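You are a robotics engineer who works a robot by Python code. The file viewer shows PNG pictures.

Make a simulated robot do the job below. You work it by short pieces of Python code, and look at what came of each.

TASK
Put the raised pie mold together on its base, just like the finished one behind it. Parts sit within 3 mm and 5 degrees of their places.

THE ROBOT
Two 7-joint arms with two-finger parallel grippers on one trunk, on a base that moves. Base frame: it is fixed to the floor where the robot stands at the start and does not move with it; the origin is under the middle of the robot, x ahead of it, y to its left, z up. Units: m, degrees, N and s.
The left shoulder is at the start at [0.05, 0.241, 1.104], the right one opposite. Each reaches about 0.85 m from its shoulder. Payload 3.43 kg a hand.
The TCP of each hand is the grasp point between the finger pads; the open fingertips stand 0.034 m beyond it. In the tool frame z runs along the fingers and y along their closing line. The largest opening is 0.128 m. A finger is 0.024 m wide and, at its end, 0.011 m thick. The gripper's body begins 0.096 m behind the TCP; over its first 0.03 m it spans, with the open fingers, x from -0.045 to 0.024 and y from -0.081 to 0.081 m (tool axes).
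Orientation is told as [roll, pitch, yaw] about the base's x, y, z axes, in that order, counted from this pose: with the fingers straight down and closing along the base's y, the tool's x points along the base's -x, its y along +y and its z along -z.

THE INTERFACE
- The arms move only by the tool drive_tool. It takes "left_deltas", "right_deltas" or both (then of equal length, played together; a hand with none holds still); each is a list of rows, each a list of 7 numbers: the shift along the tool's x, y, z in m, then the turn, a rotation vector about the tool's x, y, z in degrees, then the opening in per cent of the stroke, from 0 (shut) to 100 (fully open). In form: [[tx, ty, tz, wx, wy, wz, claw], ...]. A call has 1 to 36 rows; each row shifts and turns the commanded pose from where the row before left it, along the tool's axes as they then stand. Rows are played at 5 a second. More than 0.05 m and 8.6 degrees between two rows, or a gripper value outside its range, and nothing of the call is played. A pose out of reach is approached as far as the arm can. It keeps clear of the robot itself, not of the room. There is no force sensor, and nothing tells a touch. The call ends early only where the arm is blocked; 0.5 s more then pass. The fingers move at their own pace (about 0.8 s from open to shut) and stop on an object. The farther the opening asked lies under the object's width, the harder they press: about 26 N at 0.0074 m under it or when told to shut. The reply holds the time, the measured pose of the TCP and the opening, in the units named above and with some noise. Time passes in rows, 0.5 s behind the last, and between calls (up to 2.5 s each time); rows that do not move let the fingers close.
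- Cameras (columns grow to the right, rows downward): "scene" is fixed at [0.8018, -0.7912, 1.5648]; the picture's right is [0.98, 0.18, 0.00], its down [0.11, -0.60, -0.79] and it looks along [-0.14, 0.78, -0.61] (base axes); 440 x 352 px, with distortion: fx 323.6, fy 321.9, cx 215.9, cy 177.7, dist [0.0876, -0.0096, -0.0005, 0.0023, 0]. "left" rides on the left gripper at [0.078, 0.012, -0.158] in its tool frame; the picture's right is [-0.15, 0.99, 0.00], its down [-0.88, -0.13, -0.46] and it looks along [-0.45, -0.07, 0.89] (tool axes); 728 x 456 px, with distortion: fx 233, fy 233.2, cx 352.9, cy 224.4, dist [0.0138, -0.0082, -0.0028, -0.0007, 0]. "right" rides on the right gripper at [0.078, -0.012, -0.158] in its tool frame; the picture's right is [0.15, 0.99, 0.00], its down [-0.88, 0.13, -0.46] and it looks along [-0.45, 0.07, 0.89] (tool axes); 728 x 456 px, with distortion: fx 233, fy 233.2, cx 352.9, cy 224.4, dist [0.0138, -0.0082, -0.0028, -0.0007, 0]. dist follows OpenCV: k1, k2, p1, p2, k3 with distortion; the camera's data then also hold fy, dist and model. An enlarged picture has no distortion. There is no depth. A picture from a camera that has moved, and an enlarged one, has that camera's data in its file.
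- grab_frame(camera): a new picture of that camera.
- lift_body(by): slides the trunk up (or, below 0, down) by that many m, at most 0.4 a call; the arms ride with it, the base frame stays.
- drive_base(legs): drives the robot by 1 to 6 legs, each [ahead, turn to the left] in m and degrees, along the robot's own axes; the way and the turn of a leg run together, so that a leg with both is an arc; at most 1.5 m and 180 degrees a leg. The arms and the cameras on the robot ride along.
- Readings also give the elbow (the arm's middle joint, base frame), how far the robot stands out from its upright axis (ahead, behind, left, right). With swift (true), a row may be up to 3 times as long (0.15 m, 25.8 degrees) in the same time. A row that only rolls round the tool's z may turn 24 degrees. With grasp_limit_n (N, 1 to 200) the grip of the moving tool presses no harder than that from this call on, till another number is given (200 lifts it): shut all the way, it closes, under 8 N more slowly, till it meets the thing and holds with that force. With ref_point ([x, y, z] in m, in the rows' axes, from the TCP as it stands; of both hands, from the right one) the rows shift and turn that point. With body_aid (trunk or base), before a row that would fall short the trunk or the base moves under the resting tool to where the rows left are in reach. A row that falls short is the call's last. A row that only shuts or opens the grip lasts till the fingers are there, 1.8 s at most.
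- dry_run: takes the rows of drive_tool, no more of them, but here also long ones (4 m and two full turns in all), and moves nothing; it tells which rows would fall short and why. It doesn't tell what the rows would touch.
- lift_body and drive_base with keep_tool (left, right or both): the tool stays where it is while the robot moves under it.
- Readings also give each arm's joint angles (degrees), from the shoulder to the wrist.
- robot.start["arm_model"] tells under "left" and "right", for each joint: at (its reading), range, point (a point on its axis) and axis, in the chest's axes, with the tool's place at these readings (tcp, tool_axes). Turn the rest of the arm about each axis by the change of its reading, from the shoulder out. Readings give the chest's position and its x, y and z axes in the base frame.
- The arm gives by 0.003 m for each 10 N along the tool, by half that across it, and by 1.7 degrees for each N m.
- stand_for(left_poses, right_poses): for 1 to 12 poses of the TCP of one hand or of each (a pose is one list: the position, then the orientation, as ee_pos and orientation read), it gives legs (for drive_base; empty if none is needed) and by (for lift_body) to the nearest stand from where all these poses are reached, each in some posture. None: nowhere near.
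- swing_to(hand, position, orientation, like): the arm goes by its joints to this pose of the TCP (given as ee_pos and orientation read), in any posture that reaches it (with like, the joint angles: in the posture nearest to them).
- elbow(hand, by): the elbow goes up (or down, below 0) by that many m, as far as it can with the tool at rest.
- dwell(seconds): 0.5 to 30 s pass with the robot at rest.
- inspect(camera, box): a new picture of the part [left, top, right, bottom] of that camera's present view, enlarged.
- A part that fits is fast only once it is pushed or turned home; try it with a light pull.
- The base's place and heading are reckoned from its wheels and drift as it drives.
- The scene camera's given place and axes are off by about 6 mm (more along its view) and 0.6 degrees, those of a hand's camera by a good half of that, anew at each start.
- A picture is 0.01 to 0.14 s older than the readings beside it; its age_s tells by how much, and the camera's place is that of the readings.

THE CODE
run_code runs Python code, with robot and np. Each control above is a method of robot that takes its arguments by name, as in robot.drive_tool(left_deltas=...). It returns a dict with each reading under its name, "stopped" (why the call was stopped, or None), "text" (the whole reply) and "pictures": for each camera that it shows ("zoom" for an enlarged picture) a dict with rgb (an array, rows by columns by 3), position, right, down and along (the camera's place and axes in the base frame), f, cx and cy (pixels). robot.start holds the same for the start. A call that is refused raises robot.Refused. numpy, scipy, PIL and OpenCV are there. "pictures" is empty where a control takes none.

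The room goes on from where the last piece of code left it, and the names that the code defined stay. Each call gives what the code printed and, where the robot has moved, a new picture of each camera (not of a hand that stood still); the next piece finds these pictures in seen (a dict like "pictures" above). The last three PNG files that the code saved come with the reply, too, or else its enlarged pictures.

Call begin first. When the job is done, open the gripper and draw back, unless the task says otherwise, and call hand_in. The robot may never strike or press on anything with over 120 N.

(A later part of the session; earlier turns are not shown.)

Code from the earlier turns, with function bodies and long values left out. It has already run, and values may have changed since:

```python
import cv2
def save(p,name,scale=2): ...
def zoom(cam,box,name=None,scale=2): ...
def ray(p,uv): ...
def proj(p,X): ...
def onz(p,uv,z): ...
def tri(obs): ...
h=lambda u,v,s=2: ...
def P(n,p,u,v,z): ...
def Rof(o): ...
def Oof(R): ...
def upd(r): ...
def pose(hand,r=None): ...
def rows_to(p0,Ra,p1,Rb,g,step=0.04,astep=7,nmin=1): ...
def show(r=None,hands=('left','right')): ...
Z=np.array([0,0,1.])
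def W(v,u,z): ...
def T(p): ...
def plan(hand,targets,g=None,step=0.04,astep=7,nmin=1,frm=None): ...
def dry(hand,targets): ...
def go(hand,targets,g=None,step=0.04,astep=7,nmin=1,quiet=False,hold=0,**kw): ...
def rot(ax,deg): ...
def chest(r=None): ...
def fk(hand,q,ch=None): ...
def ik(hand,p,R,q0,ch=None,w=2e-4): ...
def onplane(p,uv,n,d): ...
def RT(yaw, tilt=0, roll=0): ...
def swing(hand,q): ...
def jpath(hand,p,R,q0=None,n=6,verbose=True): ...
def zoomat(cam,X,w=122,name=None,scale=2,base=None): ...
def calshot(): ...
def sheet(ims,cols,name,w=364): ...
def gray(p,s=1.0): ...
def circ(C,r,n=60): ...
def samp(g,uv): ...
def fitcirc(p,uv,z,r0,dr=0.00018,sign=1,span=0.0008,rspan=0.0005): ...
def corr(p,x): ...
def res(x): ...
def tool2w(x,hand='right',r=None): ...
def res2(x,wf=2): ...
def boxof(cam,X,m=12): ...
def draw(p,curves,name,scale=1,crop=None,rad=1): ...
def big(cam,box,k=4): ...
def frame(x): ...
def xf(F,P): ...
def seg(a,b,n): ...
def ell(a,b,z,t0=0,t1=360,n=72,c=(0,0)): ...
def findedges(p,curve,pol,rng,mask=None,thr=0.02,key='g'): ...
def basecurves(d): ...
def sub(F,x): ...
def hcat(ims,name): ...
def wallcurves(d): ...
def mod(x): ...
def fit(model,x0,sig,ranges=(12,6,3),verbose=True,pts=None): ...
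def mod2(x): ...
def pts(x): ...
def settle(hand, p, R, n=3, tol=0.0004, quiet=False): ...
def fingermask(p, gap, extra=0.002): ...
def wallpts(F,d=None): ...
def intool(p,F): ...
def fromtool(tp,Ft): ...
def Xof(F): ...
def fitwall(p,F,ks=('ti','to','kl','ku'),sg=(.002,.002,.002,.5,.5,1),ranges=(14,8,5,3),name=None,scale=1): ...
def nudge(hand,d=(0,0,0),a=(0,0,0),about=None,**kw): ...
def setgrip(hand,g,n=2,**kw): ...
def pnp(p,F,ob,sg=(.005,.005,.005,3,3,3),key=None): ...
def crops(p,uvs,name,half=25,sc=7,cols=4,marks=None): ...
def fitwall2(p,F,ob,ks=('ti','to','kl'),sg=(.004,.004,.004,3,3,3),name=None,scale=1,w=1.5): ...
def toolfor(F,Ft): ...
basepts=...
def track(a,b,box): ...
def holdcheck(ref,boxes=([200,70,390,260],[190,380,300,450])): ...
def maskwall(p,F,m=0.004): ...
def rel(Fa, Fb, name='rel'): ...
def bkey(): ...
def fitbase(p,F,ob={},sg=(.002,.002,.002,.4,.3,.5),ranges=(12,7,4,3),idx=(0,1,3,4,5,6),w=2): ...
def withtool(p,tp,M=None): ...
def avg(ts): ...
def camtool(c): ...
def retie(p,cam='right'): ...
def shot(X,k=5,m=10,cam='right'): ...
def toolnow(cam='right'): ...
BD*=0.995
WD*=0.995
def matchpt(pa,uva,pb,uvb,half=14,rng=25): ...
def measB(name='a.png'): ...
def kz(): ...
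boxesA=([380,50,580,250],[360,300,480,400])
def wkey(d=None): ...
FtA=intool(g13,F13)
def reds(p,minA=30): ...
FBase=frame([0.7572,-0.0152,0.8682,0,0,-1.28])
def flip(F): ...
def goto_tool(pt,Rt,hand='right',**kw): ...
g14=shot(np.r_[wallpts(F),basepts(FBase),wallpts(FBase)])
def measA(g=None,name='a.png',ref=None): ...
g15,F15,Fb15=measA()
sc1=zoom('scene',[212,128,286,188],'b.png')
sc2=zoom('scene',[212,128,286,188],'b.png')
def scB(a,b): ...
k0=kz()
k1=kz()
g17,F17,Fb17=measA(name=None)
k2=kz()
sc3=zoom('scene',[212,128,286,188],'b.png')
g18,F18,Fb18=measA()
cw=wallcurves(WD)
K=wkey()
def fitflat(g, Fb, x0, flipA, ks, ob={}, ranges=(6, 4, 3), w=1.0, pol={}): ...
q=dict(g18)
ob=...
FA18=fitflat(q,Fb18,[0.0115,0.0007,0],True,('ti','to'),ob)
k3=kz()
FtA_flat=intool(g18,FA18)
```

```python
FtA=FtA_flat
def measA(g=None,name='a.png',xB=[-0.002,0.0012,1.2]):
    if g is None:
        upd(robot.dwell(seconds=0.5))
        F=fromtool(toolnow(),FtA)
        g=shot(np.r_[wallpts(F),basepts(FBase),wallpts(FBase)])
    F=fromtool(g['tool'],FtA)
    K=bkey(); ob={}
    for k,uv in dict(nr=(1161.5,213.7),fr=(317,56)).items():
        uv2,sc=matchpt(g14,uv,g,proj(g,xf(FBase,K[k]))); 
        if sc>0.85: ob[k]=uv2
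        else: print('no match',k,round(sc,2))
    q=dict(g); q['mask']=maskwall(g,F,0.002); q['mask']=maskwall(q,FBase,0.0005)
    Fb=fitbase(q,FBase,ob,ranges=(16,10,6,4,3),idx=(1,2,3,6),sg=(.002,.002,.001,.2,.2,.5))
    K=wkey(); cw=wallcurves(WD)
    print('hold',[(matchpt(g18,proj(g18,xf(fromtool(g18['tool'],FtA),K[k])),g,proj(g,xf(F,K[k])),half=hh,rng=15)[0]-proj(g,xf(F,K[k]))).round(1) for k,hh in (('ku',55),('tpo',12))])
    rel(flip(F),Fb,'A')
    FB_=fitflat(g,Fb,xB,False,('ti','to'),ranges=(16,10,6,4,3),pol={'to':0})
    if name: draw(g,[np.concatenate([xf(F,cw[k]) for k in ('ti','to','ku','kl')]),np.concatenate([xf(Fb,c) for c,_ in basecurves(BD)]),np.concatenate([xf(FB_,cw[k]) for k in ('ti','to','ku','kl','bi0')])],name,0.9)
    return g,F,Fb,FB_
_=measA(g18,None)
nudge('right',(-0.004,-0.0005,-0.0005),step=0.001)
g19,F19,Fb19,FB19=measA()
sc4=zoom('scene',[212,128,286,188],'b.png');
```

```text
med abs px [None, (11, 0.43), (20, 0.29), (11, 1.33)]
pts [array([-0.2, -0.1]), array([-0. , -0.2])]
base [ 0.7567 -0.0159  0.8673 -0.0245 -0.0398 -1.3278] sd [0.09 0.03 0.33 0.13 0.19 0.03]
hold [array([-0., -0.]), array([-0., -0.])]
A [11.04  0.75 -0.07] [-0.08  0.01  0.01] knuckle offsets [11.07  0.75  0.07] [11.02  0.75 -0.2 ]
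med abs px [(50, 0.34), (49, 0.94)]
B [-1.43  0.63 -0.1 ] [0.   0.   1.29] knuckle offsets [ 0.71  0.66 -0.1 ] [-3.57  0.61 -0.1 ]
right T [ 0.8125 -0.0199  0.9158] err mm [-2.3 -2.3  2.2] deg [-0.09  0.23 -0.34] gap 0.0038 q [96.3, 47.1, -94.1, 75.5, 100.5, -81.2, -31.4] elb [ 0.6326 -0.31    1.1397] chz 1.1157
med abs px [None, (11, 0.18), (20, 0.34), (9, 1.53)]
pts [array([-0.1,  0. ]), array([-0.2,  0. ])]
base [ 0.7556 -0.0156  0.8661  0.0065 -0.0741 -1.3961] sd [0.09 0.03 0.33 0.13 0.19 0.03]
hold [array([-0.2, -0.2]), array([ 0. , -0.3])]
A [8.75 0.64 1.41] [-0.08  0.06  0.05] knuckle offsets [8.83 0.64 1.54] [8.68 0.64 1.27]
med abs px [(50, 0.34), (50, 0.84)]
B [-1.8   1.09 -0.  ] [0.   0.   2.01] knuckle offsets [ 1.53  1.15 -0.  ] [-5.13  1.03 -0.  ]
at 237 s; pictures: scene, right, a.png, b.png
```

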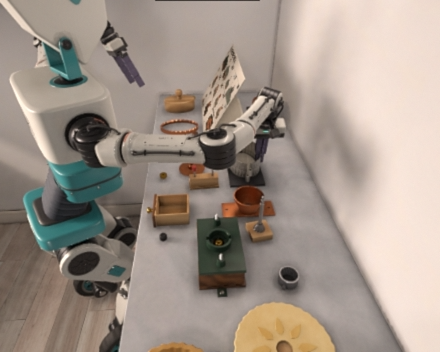

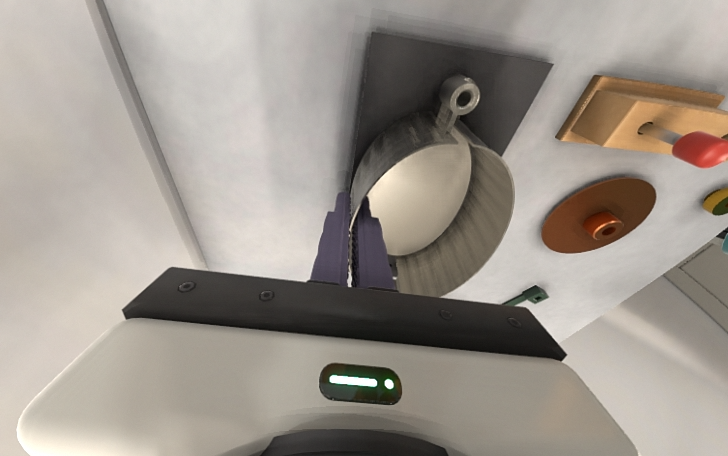

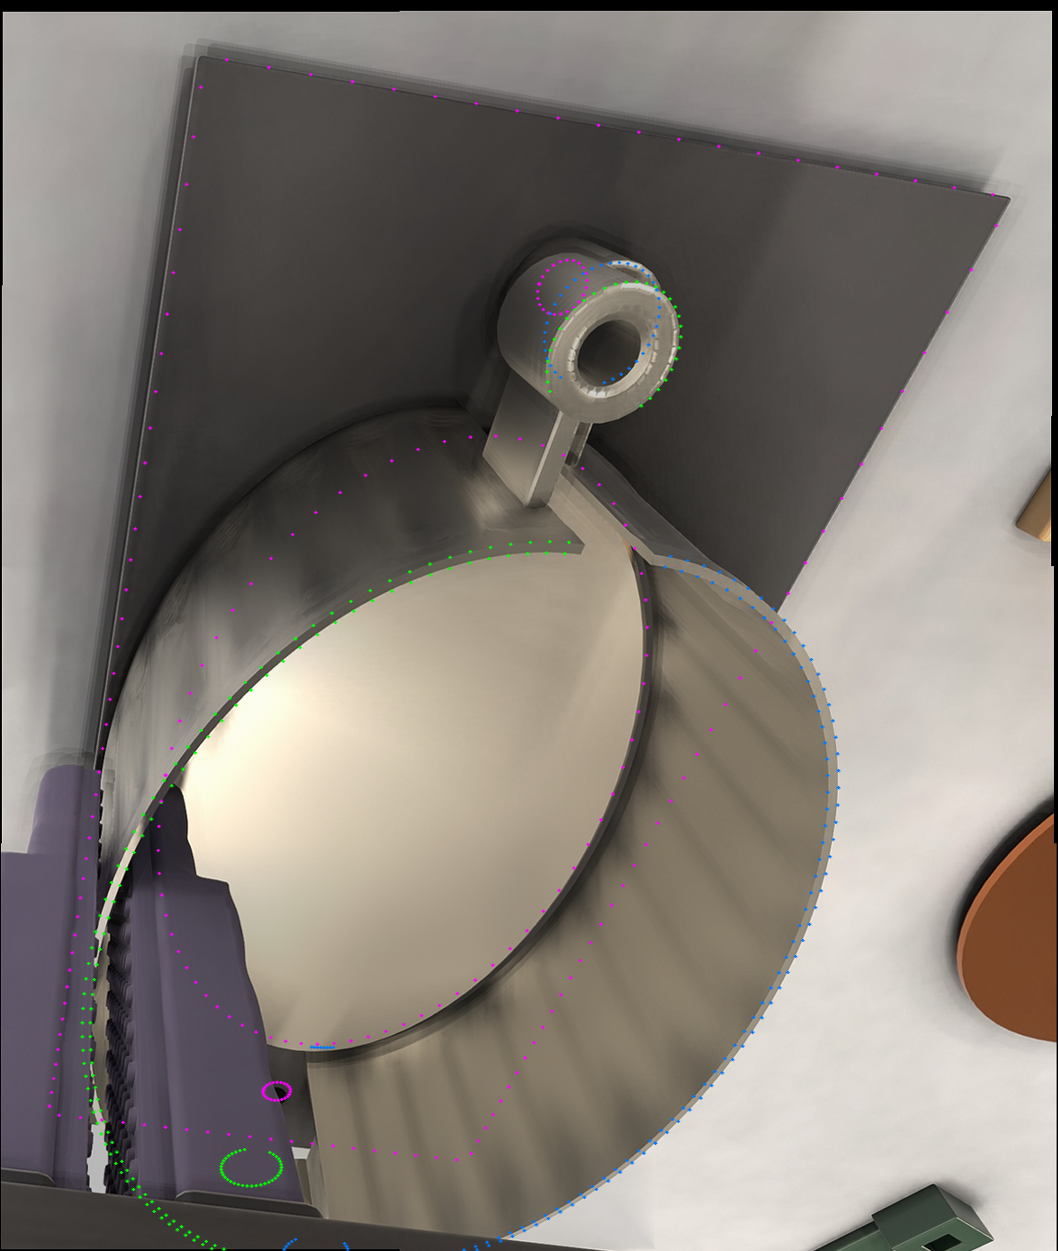

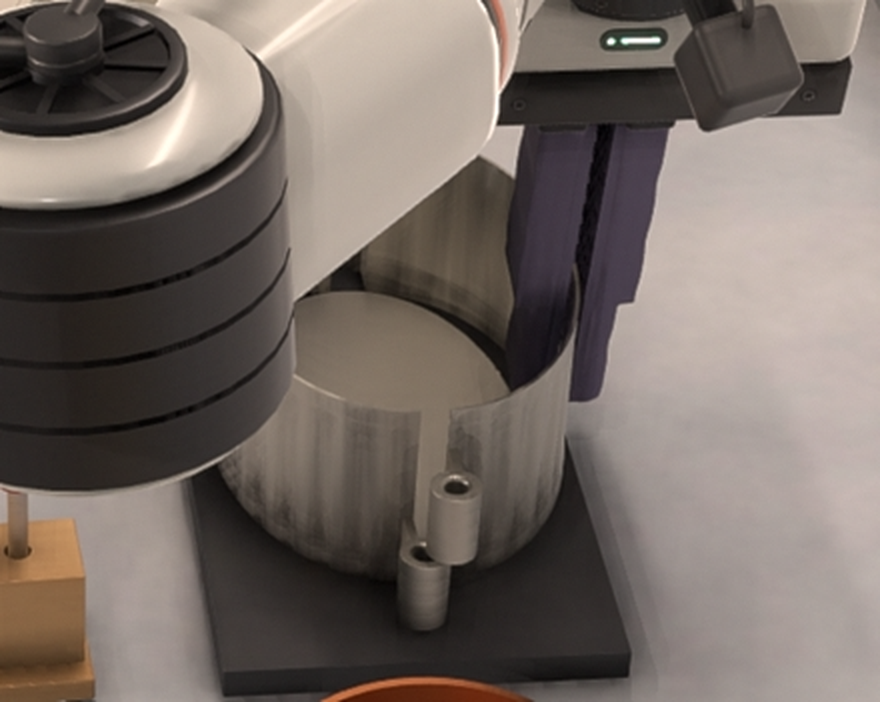

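```python
def colormask(p,d=7):
    im=cv2.GaussianBlur(p['rgb'],(0,0),1.5).astype(int)
    m=((im[...,2]-im[...,1]>5)&(im[...,0]-im[...,1]>1)&(im.sum(2)<480)).astype(np.uint8)
    m=cv2.morphologyEx(m,cv2.MORPH_OPEN,np.ones((5,5))); m=cv2.dilate(m,np.ones((2*d+1,2*d+1)))
    P0,R0_=p['tool']; mm=1-m
    uv=proj(p,P0+np.array([[x,y,z] for x in (-0.045,0.0245) for y in (-0.085,0.085) for z in (-0.095,-0.126)])@R0_.T); cv2.fillConvexPoly(mm,cv2.convexHull(uv.astype(np.float32)).astype(np.int32),0)
    return mm
def measA(g=None,name='a.png',xB=[-0.0015,0.0006,1.2]):
    if g is None:
        upd(robot.dwell(seconds=0.5))
        F=fromtool(toolnow(),FtA)
        g=shot(np.r_[wallpts(F),basepts(FBase),wallpts(FBase)])
    g['mask']=colormask(g,4)
    F=fromtool(g['tool'],FtA)
    K=bkey(); ob={}
    for k,uv in dict(nr=(1161.5,213.7),fr=(317,56)).items():
        uv2,sc=matchpt(g14,uv,g,proj(g,xf(FBase,K[k]))); 
        if sc>0.85: ob[k]=uv2
        else: print('no match',k,round(sc,2))
    q=dict(g); q['mask']=maskwall(g,F,0.002) if False else g['mask']
    Lh,Wh,hd,hr,a,b,hh=BD
    cs=[(basecurves(BD)[3][0],-1),(seg([-Wh,-0.075,0],[-Wh,-Lh*.97,0],12),-1),(ell(hr,hr,0,n=24,c=(0,hd)),-1),(ell(a,b,hh,70,125,16),1),(ell(a,b,hh,125,235,16),1),(seg([0.003,Lh,0],[-0.004,Lh,0],6),-1)]
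    md=lambda x:[(q,xf(sub(FBase,x),c),pol) for c,pol in cs]
    x,sd=fit(md,np.zeros(6),(.002,.002,.002,.3,.3,.5),(14,8,5,3),pts=lambda x:[(g,xf(sub(FBase,x),K[k]),np.array(uv),2) for k,uv in ob.items()]); Fb=sub(FBase,x)
    print('base',Xof(Fb),'sd',(sd*[1000,1000,1000,1,1,1]).round(2))
    K=wkey(); cw=wallcurves(WD)
    print('hold',[(matchpt(g18,proj(g18,xf(fromtool(g18['tool'],FtA),K[k])),g,proj(g,xf(F,K[k])),half=hh,rng=15)[0]-proj(g,xf(F,K[k]))).round(1) for k,hh in (('ku',55),('tpo',12))])
    rel(flip(F),Fb,'A')
    FB_=fitflat(g,Fb,xB,False,('ti','to'),ranges=(16,10,6,4,3),pol={'to':0})
    if name: draw(g,[np.concatenate([xf(F,cw[k]) for k in ('ti','to','ku','kl')]),np.concatenate([xf(Fb,c) for c,_ in basecurves(BD)]),np.concatenate([xf(FB_,cw[k]) for k in ('ti','to','ku','kl','bi0')])],name,0.9)
    return g,F,Fb,FB_
for g in (g15,g17,g18): _=measA(g,None)
g19,F19,Fb19,FB19=measA(g19)
hcat([cv2.resize(s_['rgb'][105:165,140:215],None,fx=5,fy=5,interpolation=cv2.INTER_CUBIC) for s_ in (sc1,sc2,sc3,sc4)],'b.png')
```

```text
med abs px [(19, 0.45), (12, 0.18), (24, 0.69), (16, 2.07), (16, 1.8), (3, 0.65)]
pts [array([-0.1, -0.1]), array([-0. , -0.2])]
base [ 0.7567 -0.0154  0.8689 -0.0394 -0.0401 -1.2449] sd [0.09 0.03 0.19 0.11 0.25 0.03]
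hold [array([ 0.7, -2.1]), array([ 0.8, -2.7])]
A [18.86  0.49  0.35] [-0.11  0.08  0.51] knuckle offsets [19.71  0.49  0.52] [18.    0.48  0.17]
med abs px [(52, 0.33), (52, 0.62)]
B [-0.11  0.14 -0.23] [ 0.    0.   -0.22] knuckle offsets [-0.47  0.15 -0.23] [ 0.25  0.14 -0.23]
med abs px [(20, 0.36), (12, 0.73), (13, 1.89), (13, 0.24), (16, 0.35), None]
pts [array([-0.2, -0.1]), array([-0.1, -0.2])]
base [ 0.7567 -0.0159  0.868   0.2521 -0.1285 -1.3358] sd [0.08 0.03 0.18 0.09 0.25 0.03]
hold [array([ 0.9, -2.1]), array([ 1.5, -2.4])]
A [10.99  0.81 -0.76] [-0.36  0.1   0.02] knuckle offsets [11.03  0.81 -0.17] [10.95  0.81 -1.36]
med abs px [(52, 0.42), (52, 0.86)]
B [-0.82  0.91 -0.23] [0.   0.   0.56] knuckle offsets [ 0.12  0.91 -0.23] [-1.75  0.91 -0.23]
med abs px [(20, 0.3), (12, 0.71), None, (11, 0.13), (16, 0.23), None]
pts [array([-0.2, -0.1]), array([-0.1, -0.2])]
base [ 0.7568 -0.0159  0.868   0.2683 -0.1648 -1.3276] sd [0.08 0.03 0.2  0.09 0.25 0.03]
hold [array([-0., -0.]), array([-0., -0.])]
A [11.02  0.74 -0.84] [-0.38  0.14  0.01] knuckle offsets [11.05  0.75 -0.21] [11.    0.74 -1.46]
med abs px [(52, 0.45), (52, 0.82)]
B [-0.76  0.93 -0.24] [0.   0.   0.56] knuckle offsets [ 0.16  0.94 -0.24] [-1.68  0.93 -0.24]
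med abs px [(20, 0.32), (12, 0.93), (9, 2.94), (12, 1.48), (15, 1.89), None]
pts [array([-0.2,  0.1]), array([-0.2, -0. ])]
base [ 0.7556 -0.0156  0.8674  0.5322 -0.2877 -1.3979] sd [0.09 0.03 0.24 0.1  0.28 0.03]
hold [array([-0.2, -0.2]), array([ 0. , -0.3])]
A [8.73 0.64 0.06] [-0.61  0.27  0.04] knuckle offsets [8.81 0.64 1.06] [ 8.65  0.63 -0.95]
med abs px [(52, 0.63), (29, 0.78)]
B [-0.59  0.3   0.05] [0.   0.   0.49] knuckle offsets [0.23 0.3  0.05] [-1.4   0.3   0.05]
at 237 s; pictures: a.png, b.png
```

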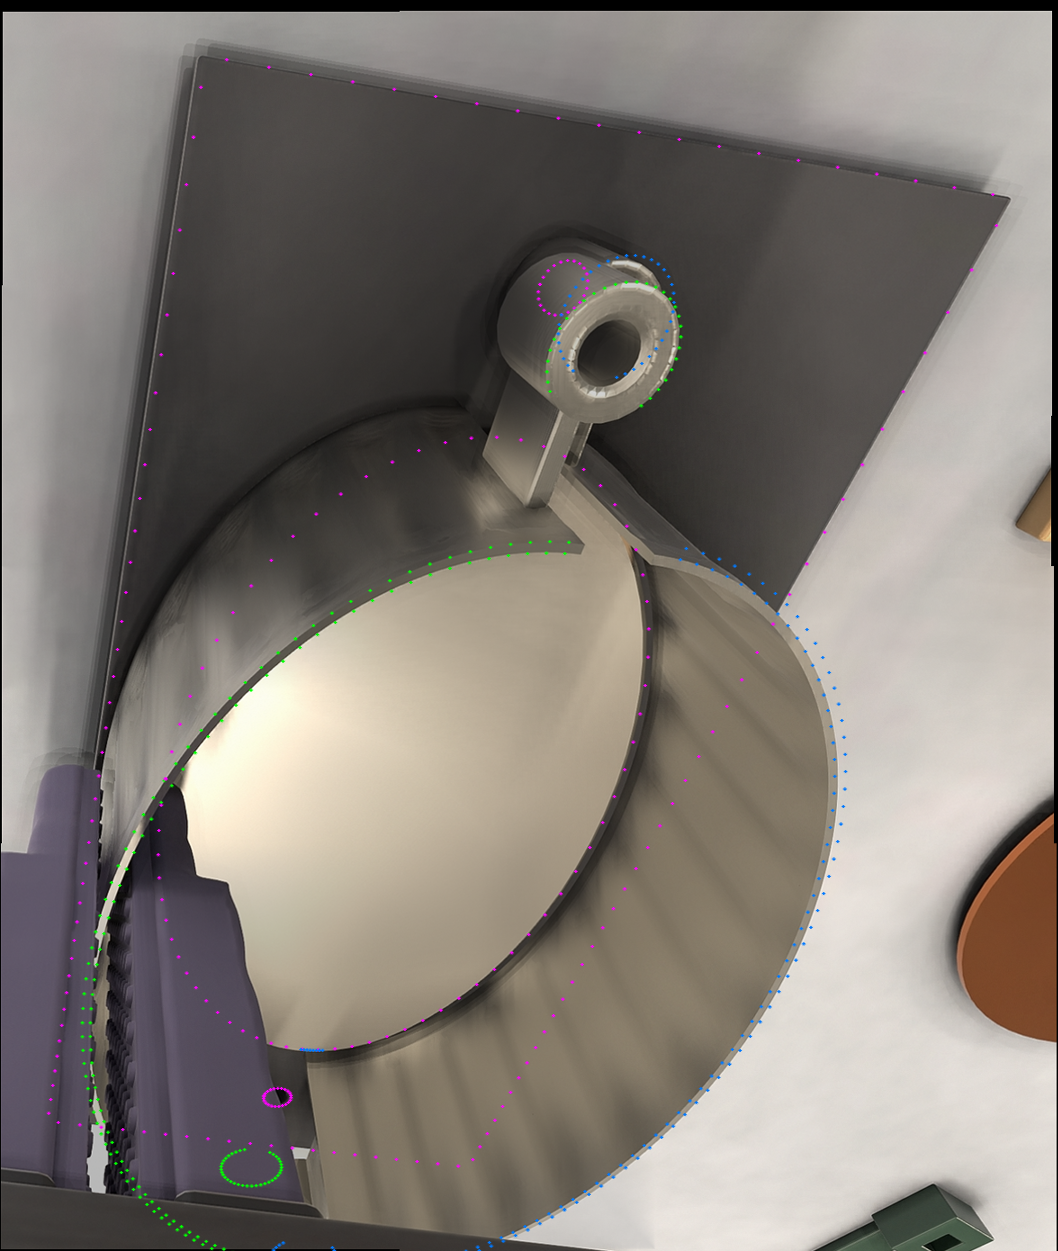

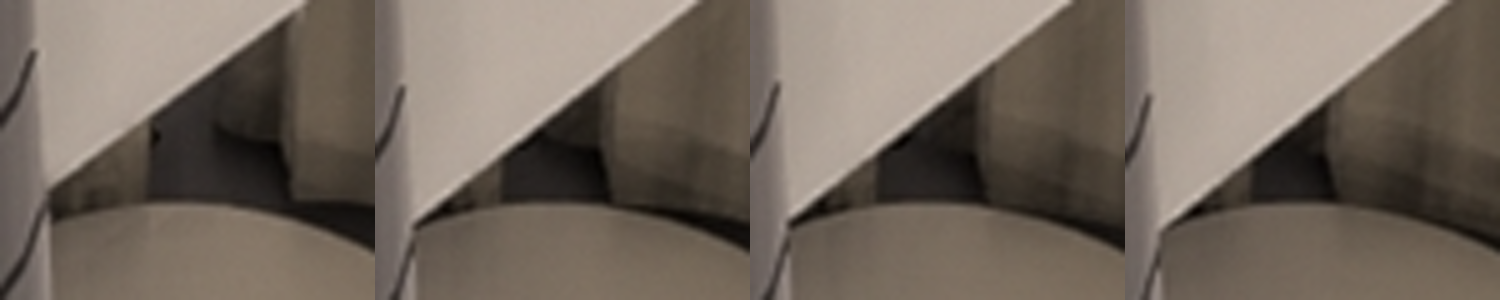

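```python
nudge('right',(-0.005,-0.0003,0),step=0.001)
upd(robot.dwell(seconds=0.5))
def shotA():
    F=fromtool(toolnow(),FtA)
    g=shot(np.r_[wallpts(F),basepts(FBase),wallpts(FBase)]); g['mask']=colormask(g,4); return g
g20=shotA()
sc5=zoom('scene',[212,128,286,188],'b.png');
Kb=bkey()
crops(g20,proj(g20,xf(FBase,[Kb['nr'],Kb['fr'],[0,BD[4],BD[6]],[-0.005,BD[0],0]])),'a.png')
save(g20,'c.png',0.9)
```

```text
right T [ 0.8088 -0.0204  0.917 ] err mm [-1.  -2.5  3.4] deg [-0.09  0.23 -0.34] gap 0.0038 q [96.3, 48.0, -94.0, 77.3, 100.3, -81.1, -30.3] elb [ 0.6338 -0.3144  1.1368] chz 1.1157
at 239 s; pictures: scene, right, b.png, a.png, c.png
```

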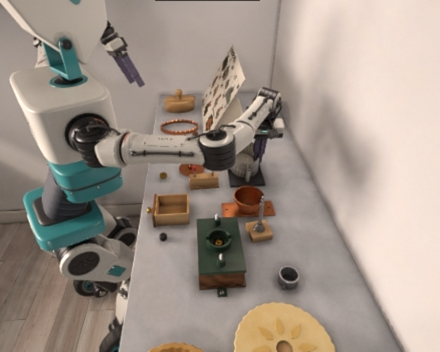

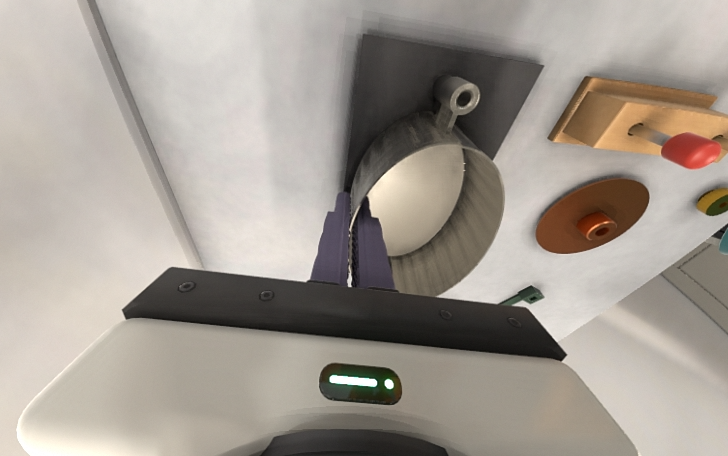

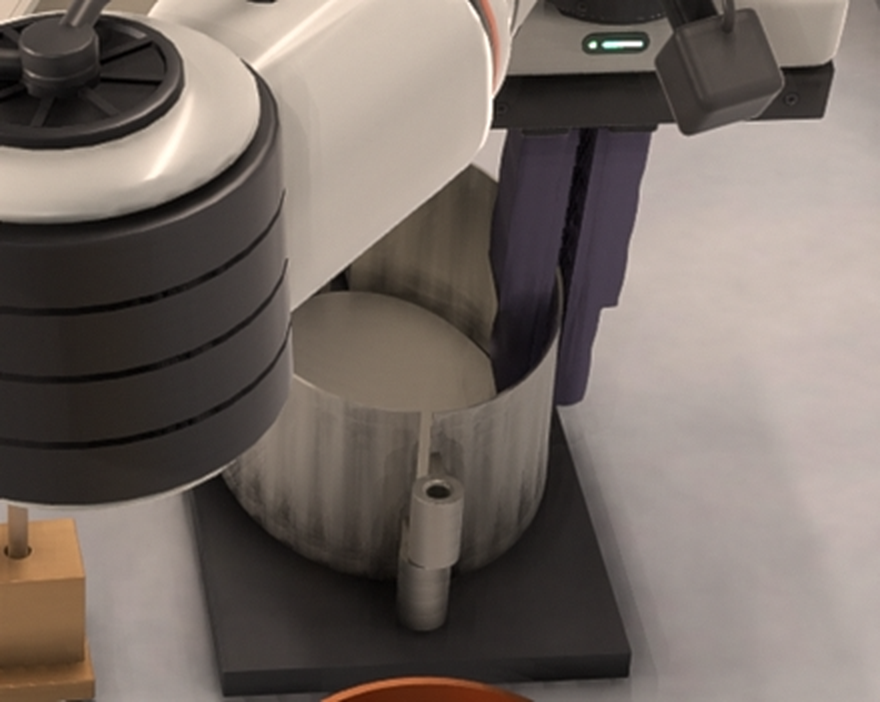

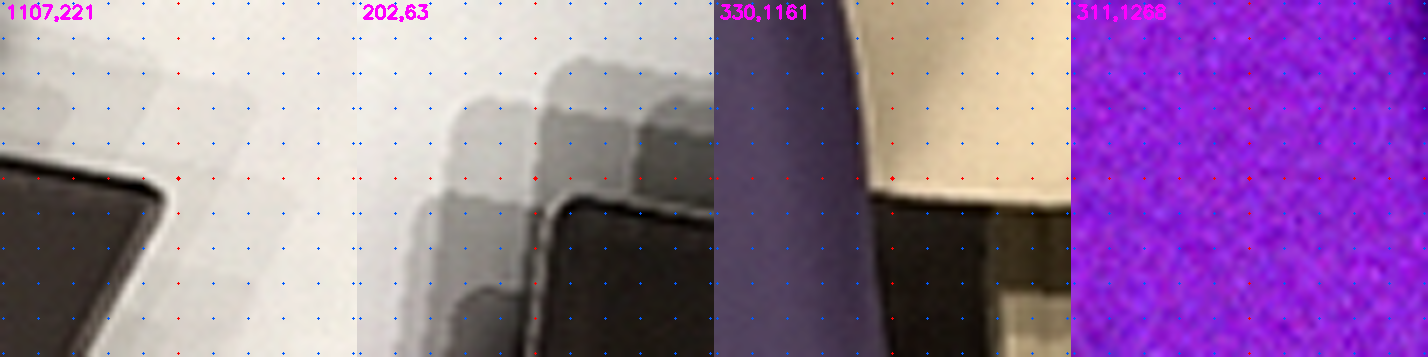

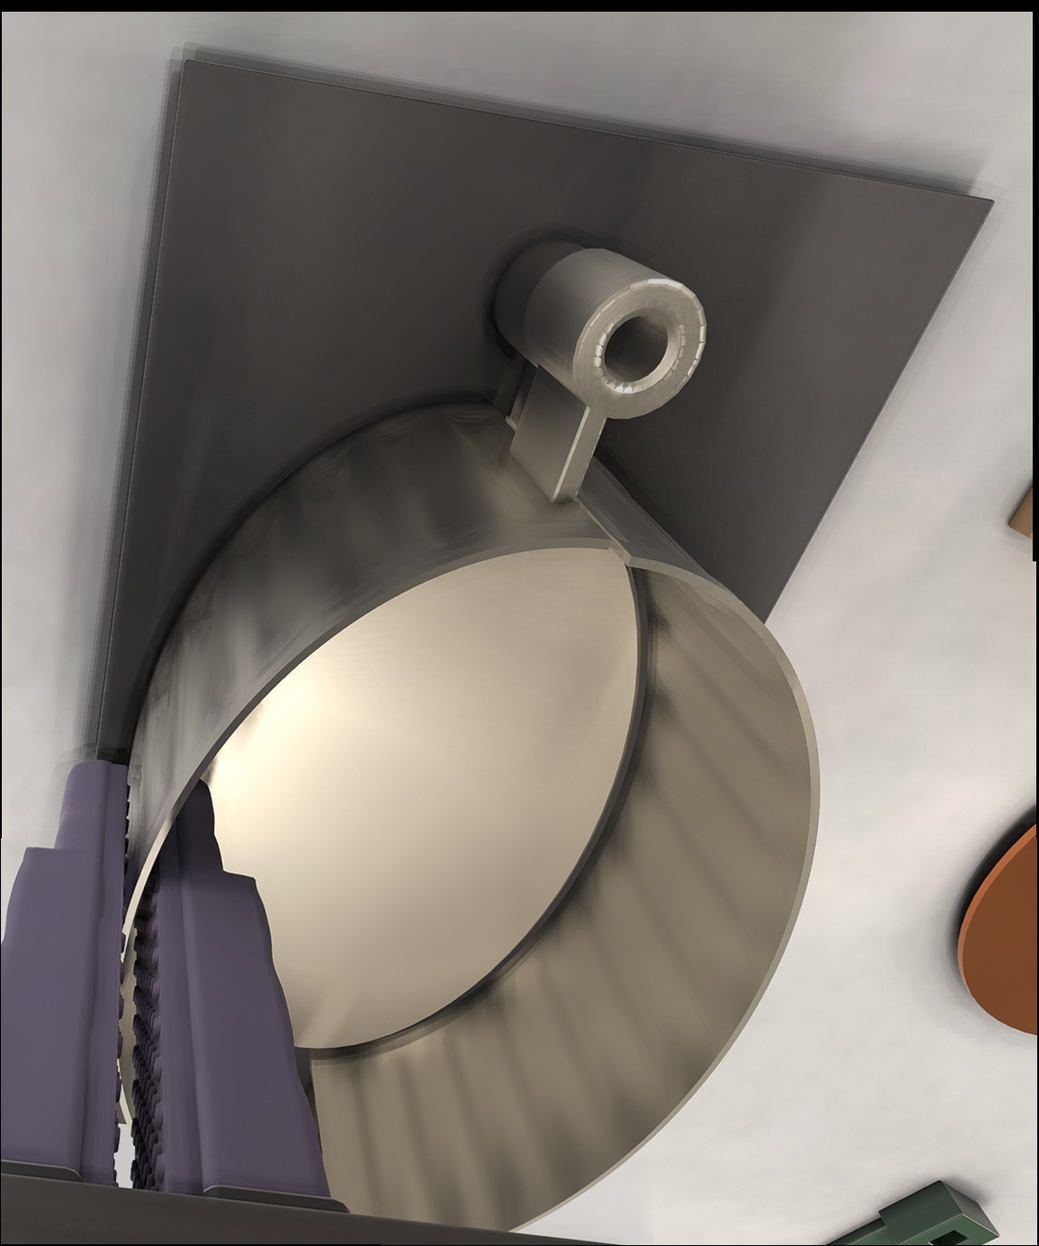

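```python
refA=(g20,dict(nr=(1106.2,222.3),fr=(203.7,64.8)))
def measA(g=None,name='a.png',xB=[-0.0015,0.0006,1.2]):
    if g is None:
        upd(robot.dwell(seconds=0.5)); g=shotA()
    F=fromtool(g['tool'],FtA)
    K=bkey(); ob={}
    for k,uv in refA[1].items():
        uv2,sc=matchpt(refA[0],uv,g,proj(g,xf(FBase,K[k])),half=9); 
        if sc>0.85: ob[k]=uv2
        else: print('no match',k,round(sc,2))
    Lh,Wh,hd,hr,a,b,hh=BD
    cs=[(seg([-Wh,-0.075,0],[-Wh,-Lh*.97,0],12),-1),(ell(a,b,hh,85,125,14),1),(ell(a,b,hh,125,225,16),1)]
    md=lambda x:[(g,xf(sub(FBase,x),c),pol) for c,pol in cs]
    x,sd=fit(md,np.zeros(6),(.002,.002,.002,.2,.2,.5),(10,6,4,3),pts=lambda x:[(g,xf(sub(FBase,x),K[k]),np.array(uv),2) for k,uv in ob.items()]); Fb=sub(FBase,x)
    print('base',Xof(Fb),'sd',(sd*[1000,1000,1000,1,1,1]).round(2))
    K=wkey(); cw=wallcurves(WD)
    print('hold',[(matchpt(g18,proj(g18,xf(fromtool(g18['tool'],FtA),K[k])),g,proj(g,xf(F,K[k])),half=hh,rng=15)[0]-proj(g,xf(F,K[k]))).round(1) for k,hh in (('ku',55),)])
    rel(flip(F),Fb,'A')
    FB_=fitflat(g,Fb,xB,False,('ti','to'),ranges=(10,6,4,3),pol={'to':0})
    if name: draw(g,[np.concatenate([xf(F,cw[k]) for k in ('ti','to','ku','kl')]),np.concatenate([xf(Fb,c) for c,_ in basecurves(BD)]),np.concatenate([xf(FB_,cw[k]) for k in ('ti','to','ku','kl','bi0')])],name,0.9)
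    return g,F,Fb,FB_
g20,F20,Fb20,FB20=measA(g20)
```

```text
med abs px [(12, 0.19), (12, 0.13), (16, 0.45)]
pts [array([0., 0.]), array([-0.1,  0. ])]
base [ 0.757  -0.0151  0.8686  0.3338 -0.0702 -1.2962] sd [0.08 0.03 0.15 0.07 0.19 0.03]
hold [array([0.2, 0.2])]
A [ 2.16 -1.03 -0.87] [-0.39  0.07  0.03] knuckle offsets [ 2.21 -1.03 -0.22] [ 2.11 -1.03 -1.53]
med abs px [(50, 0.54), (51, 0.69)]
B [-0.98  0.95 -0.21] [0.   0.   0.39] knuckle offsets [-0.32  0.96 -0.21] [-1.63  0.95 -0.21]
at 239 s; pictures: a.png
```

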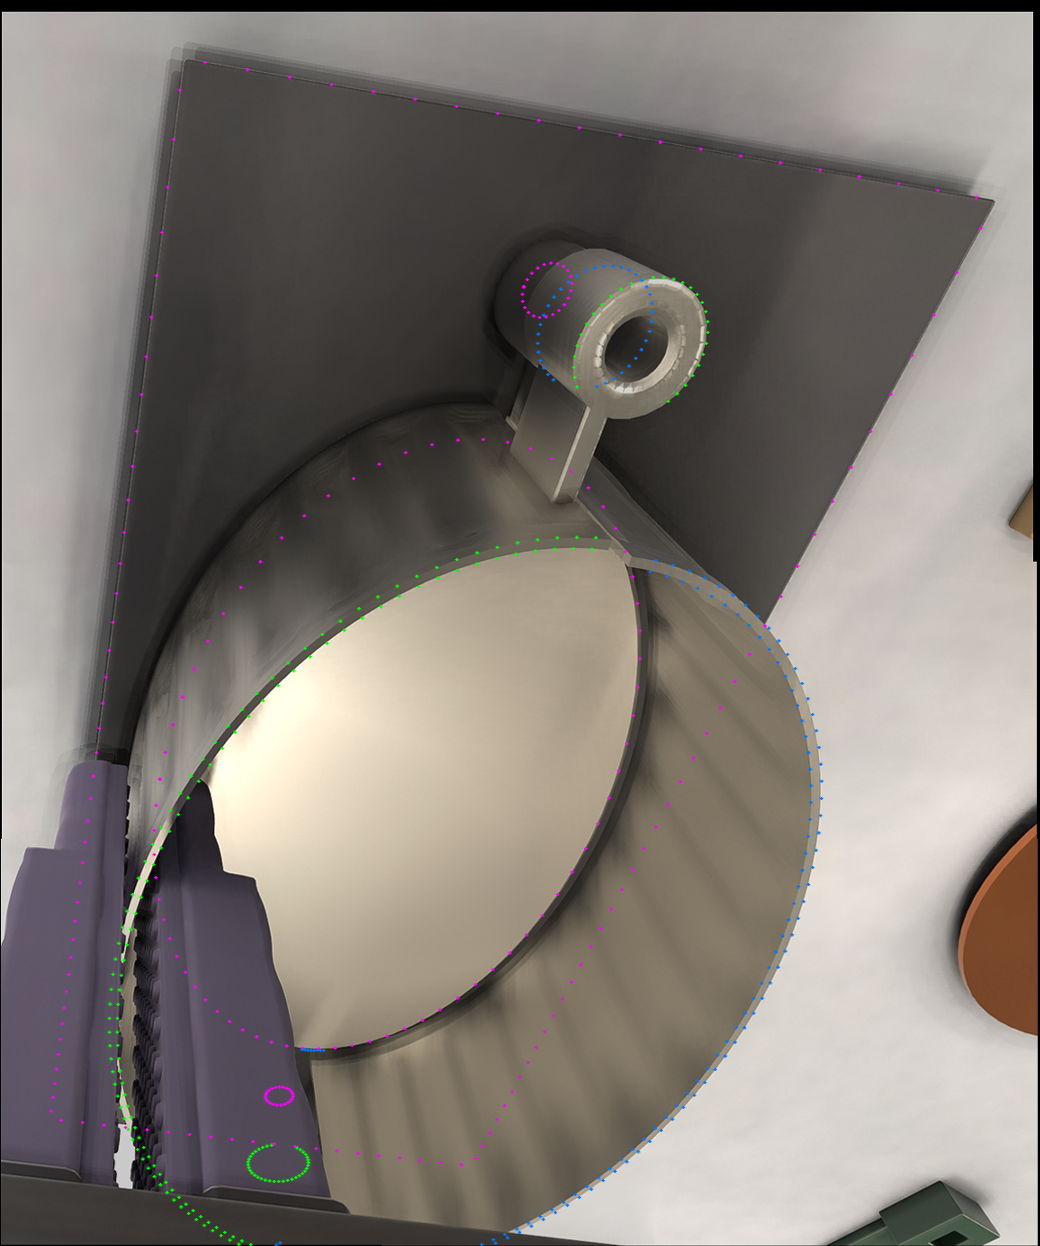

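```python
nudge('right',(-0.0020,0.0007,0),step=0.001)
g21,F21,Fb21,FB21=measA()
```

```text
right T [ 0.8068 -0.0203  0.9164] err mm [-1.1 -3.1  2.8] deg [-0.09  0.23 -0.34] gap 0.0038 q [96.3, 48.0, -93.9, 77.7, 100.2, -81.1, -30.1] elb [ 0.6296 -0.3155  1.1384] chz 1.1156
med abs px [(12, 0.19), (12, 0.14), (16, 0.38)]
pts [array([-0.1,  0. ]), array([-0.1, -0. ])]
base [ 0.757  -0.0153  0.8681  0.2265 -0.0665 -1.3228] sd [0.08 0.03 0.15 0.07 0.19 0.03]
hold [array([-0. , -0.1])]
A [ 0.96 -0.42 -0.85] [-0.38  0.02  0.  ] knuckle offsets [ 0.96 -0.41 -0.22] [ 0.96 -0.42 -1.47]
med abs px [(50, 0.64), (51, 0.63)]
B [-0.99  0.97 -0.21] [0.   0.   0.37] knuckle offsets [-0.38  0.98 -0.21] [-1.6   0.97 -0.21]
at 241 s; pictures: scene, a.png
```

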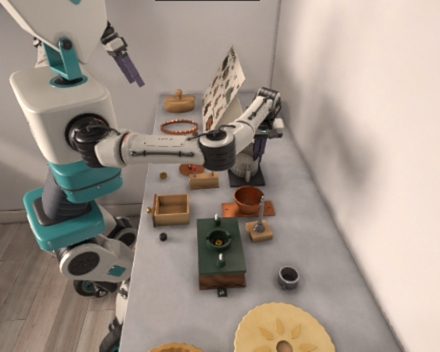

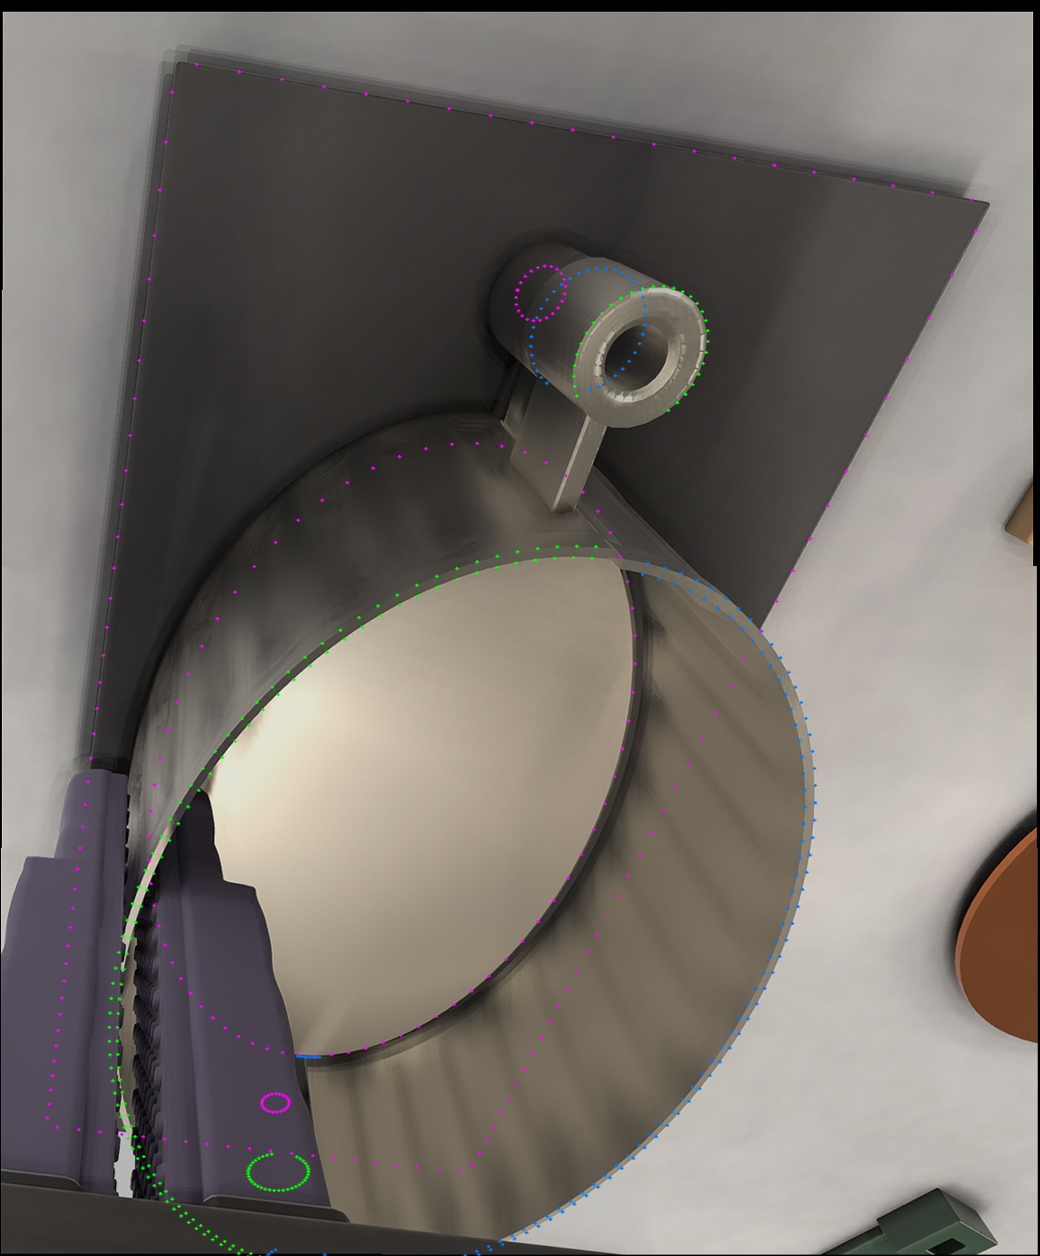

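```python
nudge('right',(-0.0008,0.0003,0),step=0.001)
g21,F21,Fb21,FB21=measA(name=None)
crops(g21,[proj(g21,xf(F21,wkey()['tp'])),proj(g21,xf(F21,[0,WD[4],0.02]))],'a.png',half=110,sc=3)
```

```text
right T [ 0.8057 -0.0193  0.9167] err mm [-1.3 -2.4  3.1] deg [-0.09  0.23 -0.34] gap 0.0038 q [96.3, 48.2, -93.9, 78.1, 100.2, -81.0, -29.8] elb [ 0.6296 -0.3155  1.1384] chz 1.1157
med abs px [(12, 0.17), (11, 0.22), (16, 0.33)]
pts [array([-0.,  0.]), array([-0.1,  0. ])]
base [ 0.7581 -0.0148  0.8686  0.2282 -0.0618 -1.3272] sd [0.08 0.03 0.15 0.07 0.19 0.03]
hold [array([-0.1, -0.1])]
A [-0.78 -0.51 -0.85] [-0.37  0.07  0.06] knuckle offsets [-0.68 -0.51 -0.23] [-0.88 -0.51 -1.46]
med abs px [(49, 0.58), (51, 0.63)]
B [-0.95  0.98 -0.2 ] [0.  0.  0.4] knuckle offsets [-0.29  0.98 -0.2 ] [-1.62  0.98 -0.2 ]
at 242 s; pictures: scene, a.png
```

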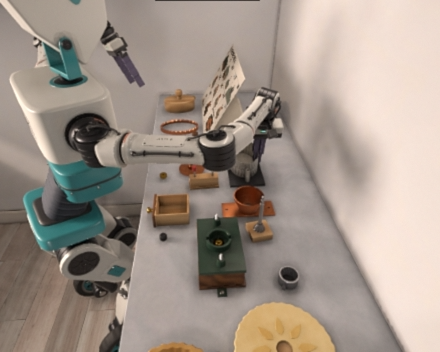

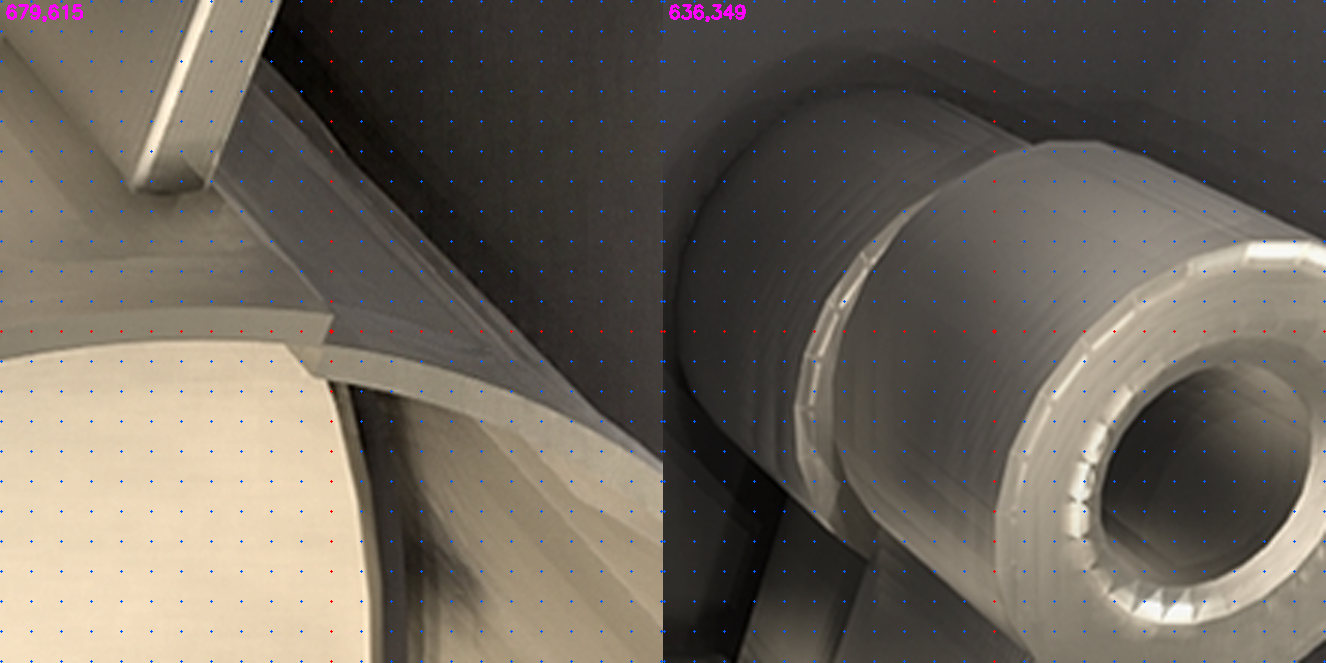

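```python
nudge('right',(0.0004,0.0005,0),step=0.001)
g21,F21,Fb21,FB21=measA(name=None)
crops(g21,[proj(g21,xf(F21,wkey()['tp'])),proj(g21,xf(F21,[0,WD[4],0.02]))],'a.png',half=110,sc=3)
```

```text
right T [ 0.8052 -0.0194  0.9167] err mm [-2.2 -2.9  3.1] deg [-0.09  0.23 -0.34] gap 0.0038 q [96.3, 48.2, -93.9, 78.2, 100.2, -81.0, -29.8] elb [ 0.6316 -0.3184  1.1397] chz 1.1157
med abs px [(12, 0.2), (11, 0.17), (16, 0.34)]
pts [array([-0.,  0.]), array([-0.1,  0. ])]
base [ 0.7582 -0.0148  0.8686  0.2331 -0.0669 -1.2787] sd [0.08 0.03 0.15 0.07 0.19 0.03]
hold [array([-0.2, -0.2])]
A [-0.85 -0.43 -0.82] [-0.36  0.08  0.07] knuckle offsets [-0.74 -0.43 -0.22] [-0.96 -0.43 -1.42]
med abs px [(49, 0.56), (51, 0.71)]
B [-0.96  0.97 -0.2 ] [0.   0.   0.39] knuckle offsets [-0.32  0.97 -0.2 ] [-1.6   0.97 -0.2 ]
at 242 s; pictures: scene, a.png
```

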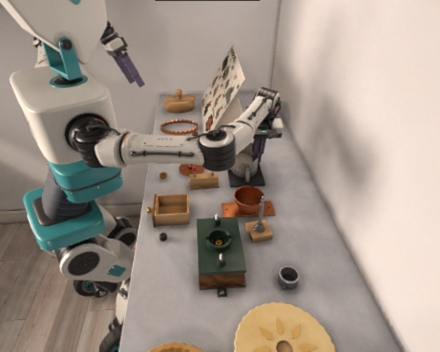

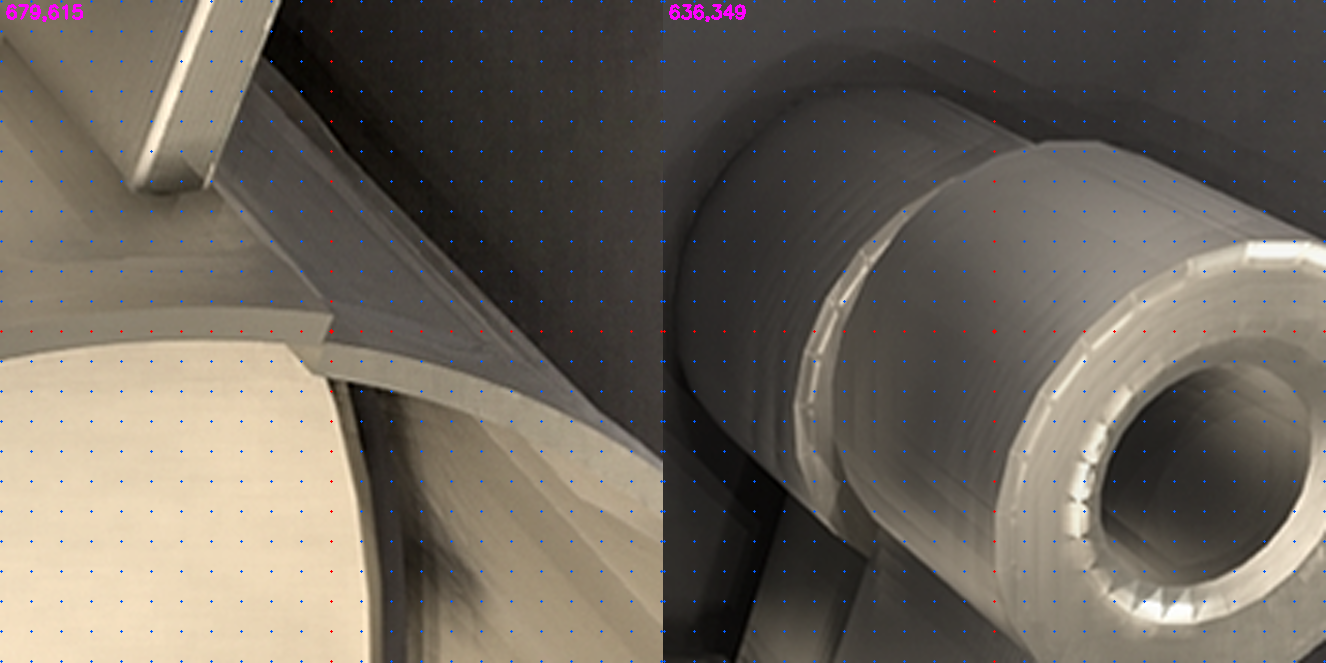

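```python
nudge('right',(0.0003,0.0001,0),step=0.001)
g21,F21,Fb21,FB21=measA(name=None)
crops(g21,[proj(g21,xf(F21,wkey()['tp'])),proj(g21,xf(F21,[0,WD[4],0.02]))],'a.png',half=110,sc=3)
```

```text
right T [ 0.8047 -0.0199  0.917 ] err mm [-3.  -3.6  3.4] deg [-0.09  0.23 -0.34] gap 0.0038 q [96.3, 48.0, -93.9, 77.9, 100.2, -81.1, -29.9] elb [ 0.6339 -0.3156  1.1344] chz 1.1157
med abs px [(12, 0.16), (11, 0.17), (16, 0.38)]
pts [array([-0., -0.]), array([-0.1,  0. ])]
base [ 0.7566 -0.0153  0.8684  0.2889 -0.0729 -1.2909] sd [0.08 0.03 0.15 0.07 0.19 0.03]
hold [array([-0.1, -0. ])]
A [-0.31  0.21 -0.8 ] [-0.39  0.06  0.04] knuckle offsets [-0.24  0.21 -0.16] [-0.38  0.2  -1.45]
med abs px [(51, 0.54), (51, 0.71)]
B [-1.    0.96 -0.22] [0.   0.   0.42] knuckle offsets [-0.3   0.96 -0.22] [-1.71  0.95 -0.22]
at 243 s; pictures: scene, a.png
```

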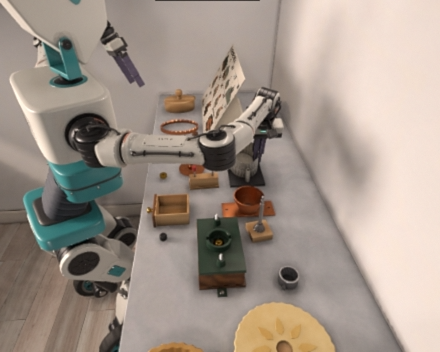

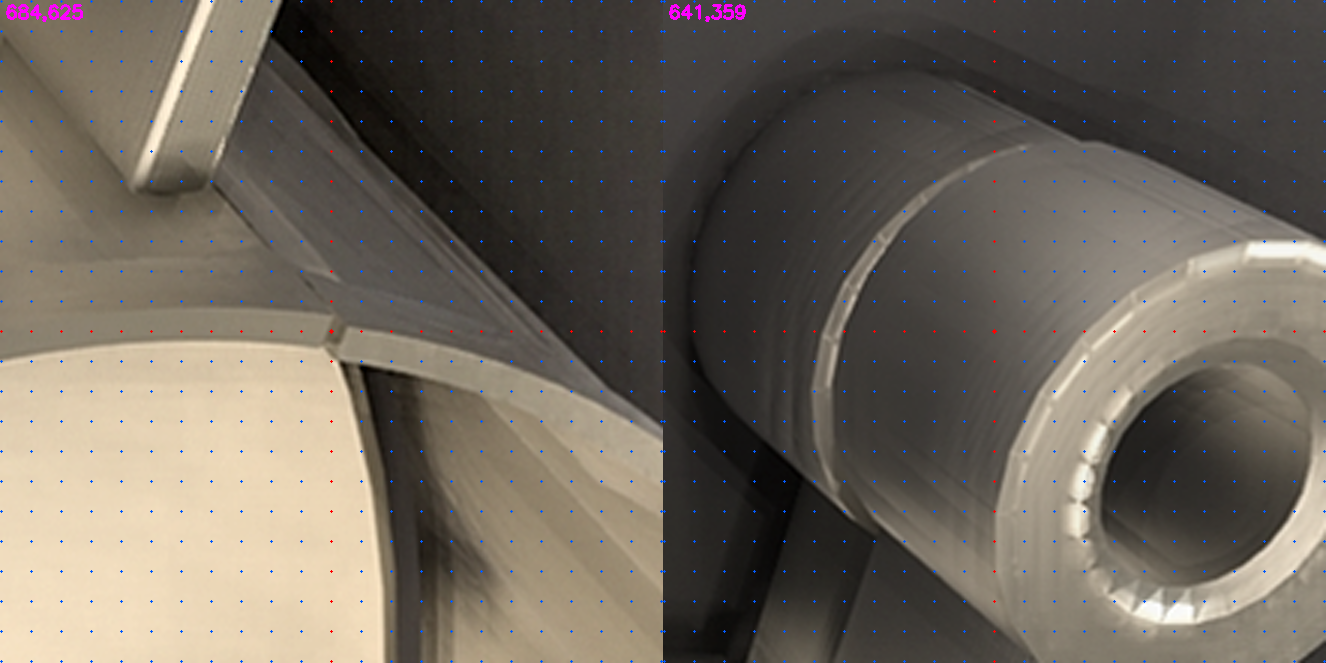

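```python
setgrip('right',7,2); setgrip('right',20,2)
nudge('right',(0,0,0.078),step=0.012)
go('right',[(W(0.752,-0.02,1.0),RT(88.7,10))],g=100,step=0.02); upd(robot.dwell(seconds=0.5))
def topshot():
    g=shot(np.r_[wallpts(FBase),wallpts(flip(FBase)),basepts(FBase)]); g['mask']=colormask(g); return g
g22=topshot()
Kb=bkey()
crops(g22,proj(g22,xf(FBase,[Kb['nr'],Kb['fr'],Kb['fl'],Kb['nl']])),'b.png')
cw=wallcurves(WD)
draw(g22,[np.concatenate([xf(flip(FBase),cw[k]) for k in ('ti','to','ku')]),np.concatenate([xf(FBase,c) for c,_ in basecurves(BD)]),np.concatenate([xf(FBase,cw[k]) for k in ('ti','to','ku')])],'a.png');
```

```text
gap 0.0096 [ 0.8063 -0.0194  0.9156] None
gap 0.0257 [ 0.8064 -0.0195  0.9156] None
right T [ 0.8065 -0.0187  0.9943] err mm [-1.3 -2.3  2.7] deg [-0.09  0.23 -0.34] gap 0.0257 q [103.3, 45.6, -89.7, 73.5, 102.7, -91.5, -29.9] elb [ 0.6282 -0.3044  1.1613] chz 1.1072
right T [ 0.7506 -0.022   1.0011] err mm [-1.4 -2.   1.1] deg [-0.1  -0.19 -0.03] gap 0.1278 q [107.5, 49.7, -91.5, 88.1, 104.4, -92.7, -19.7] elb [ 0.6222 -0.329   1.1677] chz 1.1025
at 249 s; pictures: scene, right, b.png, a.png
```

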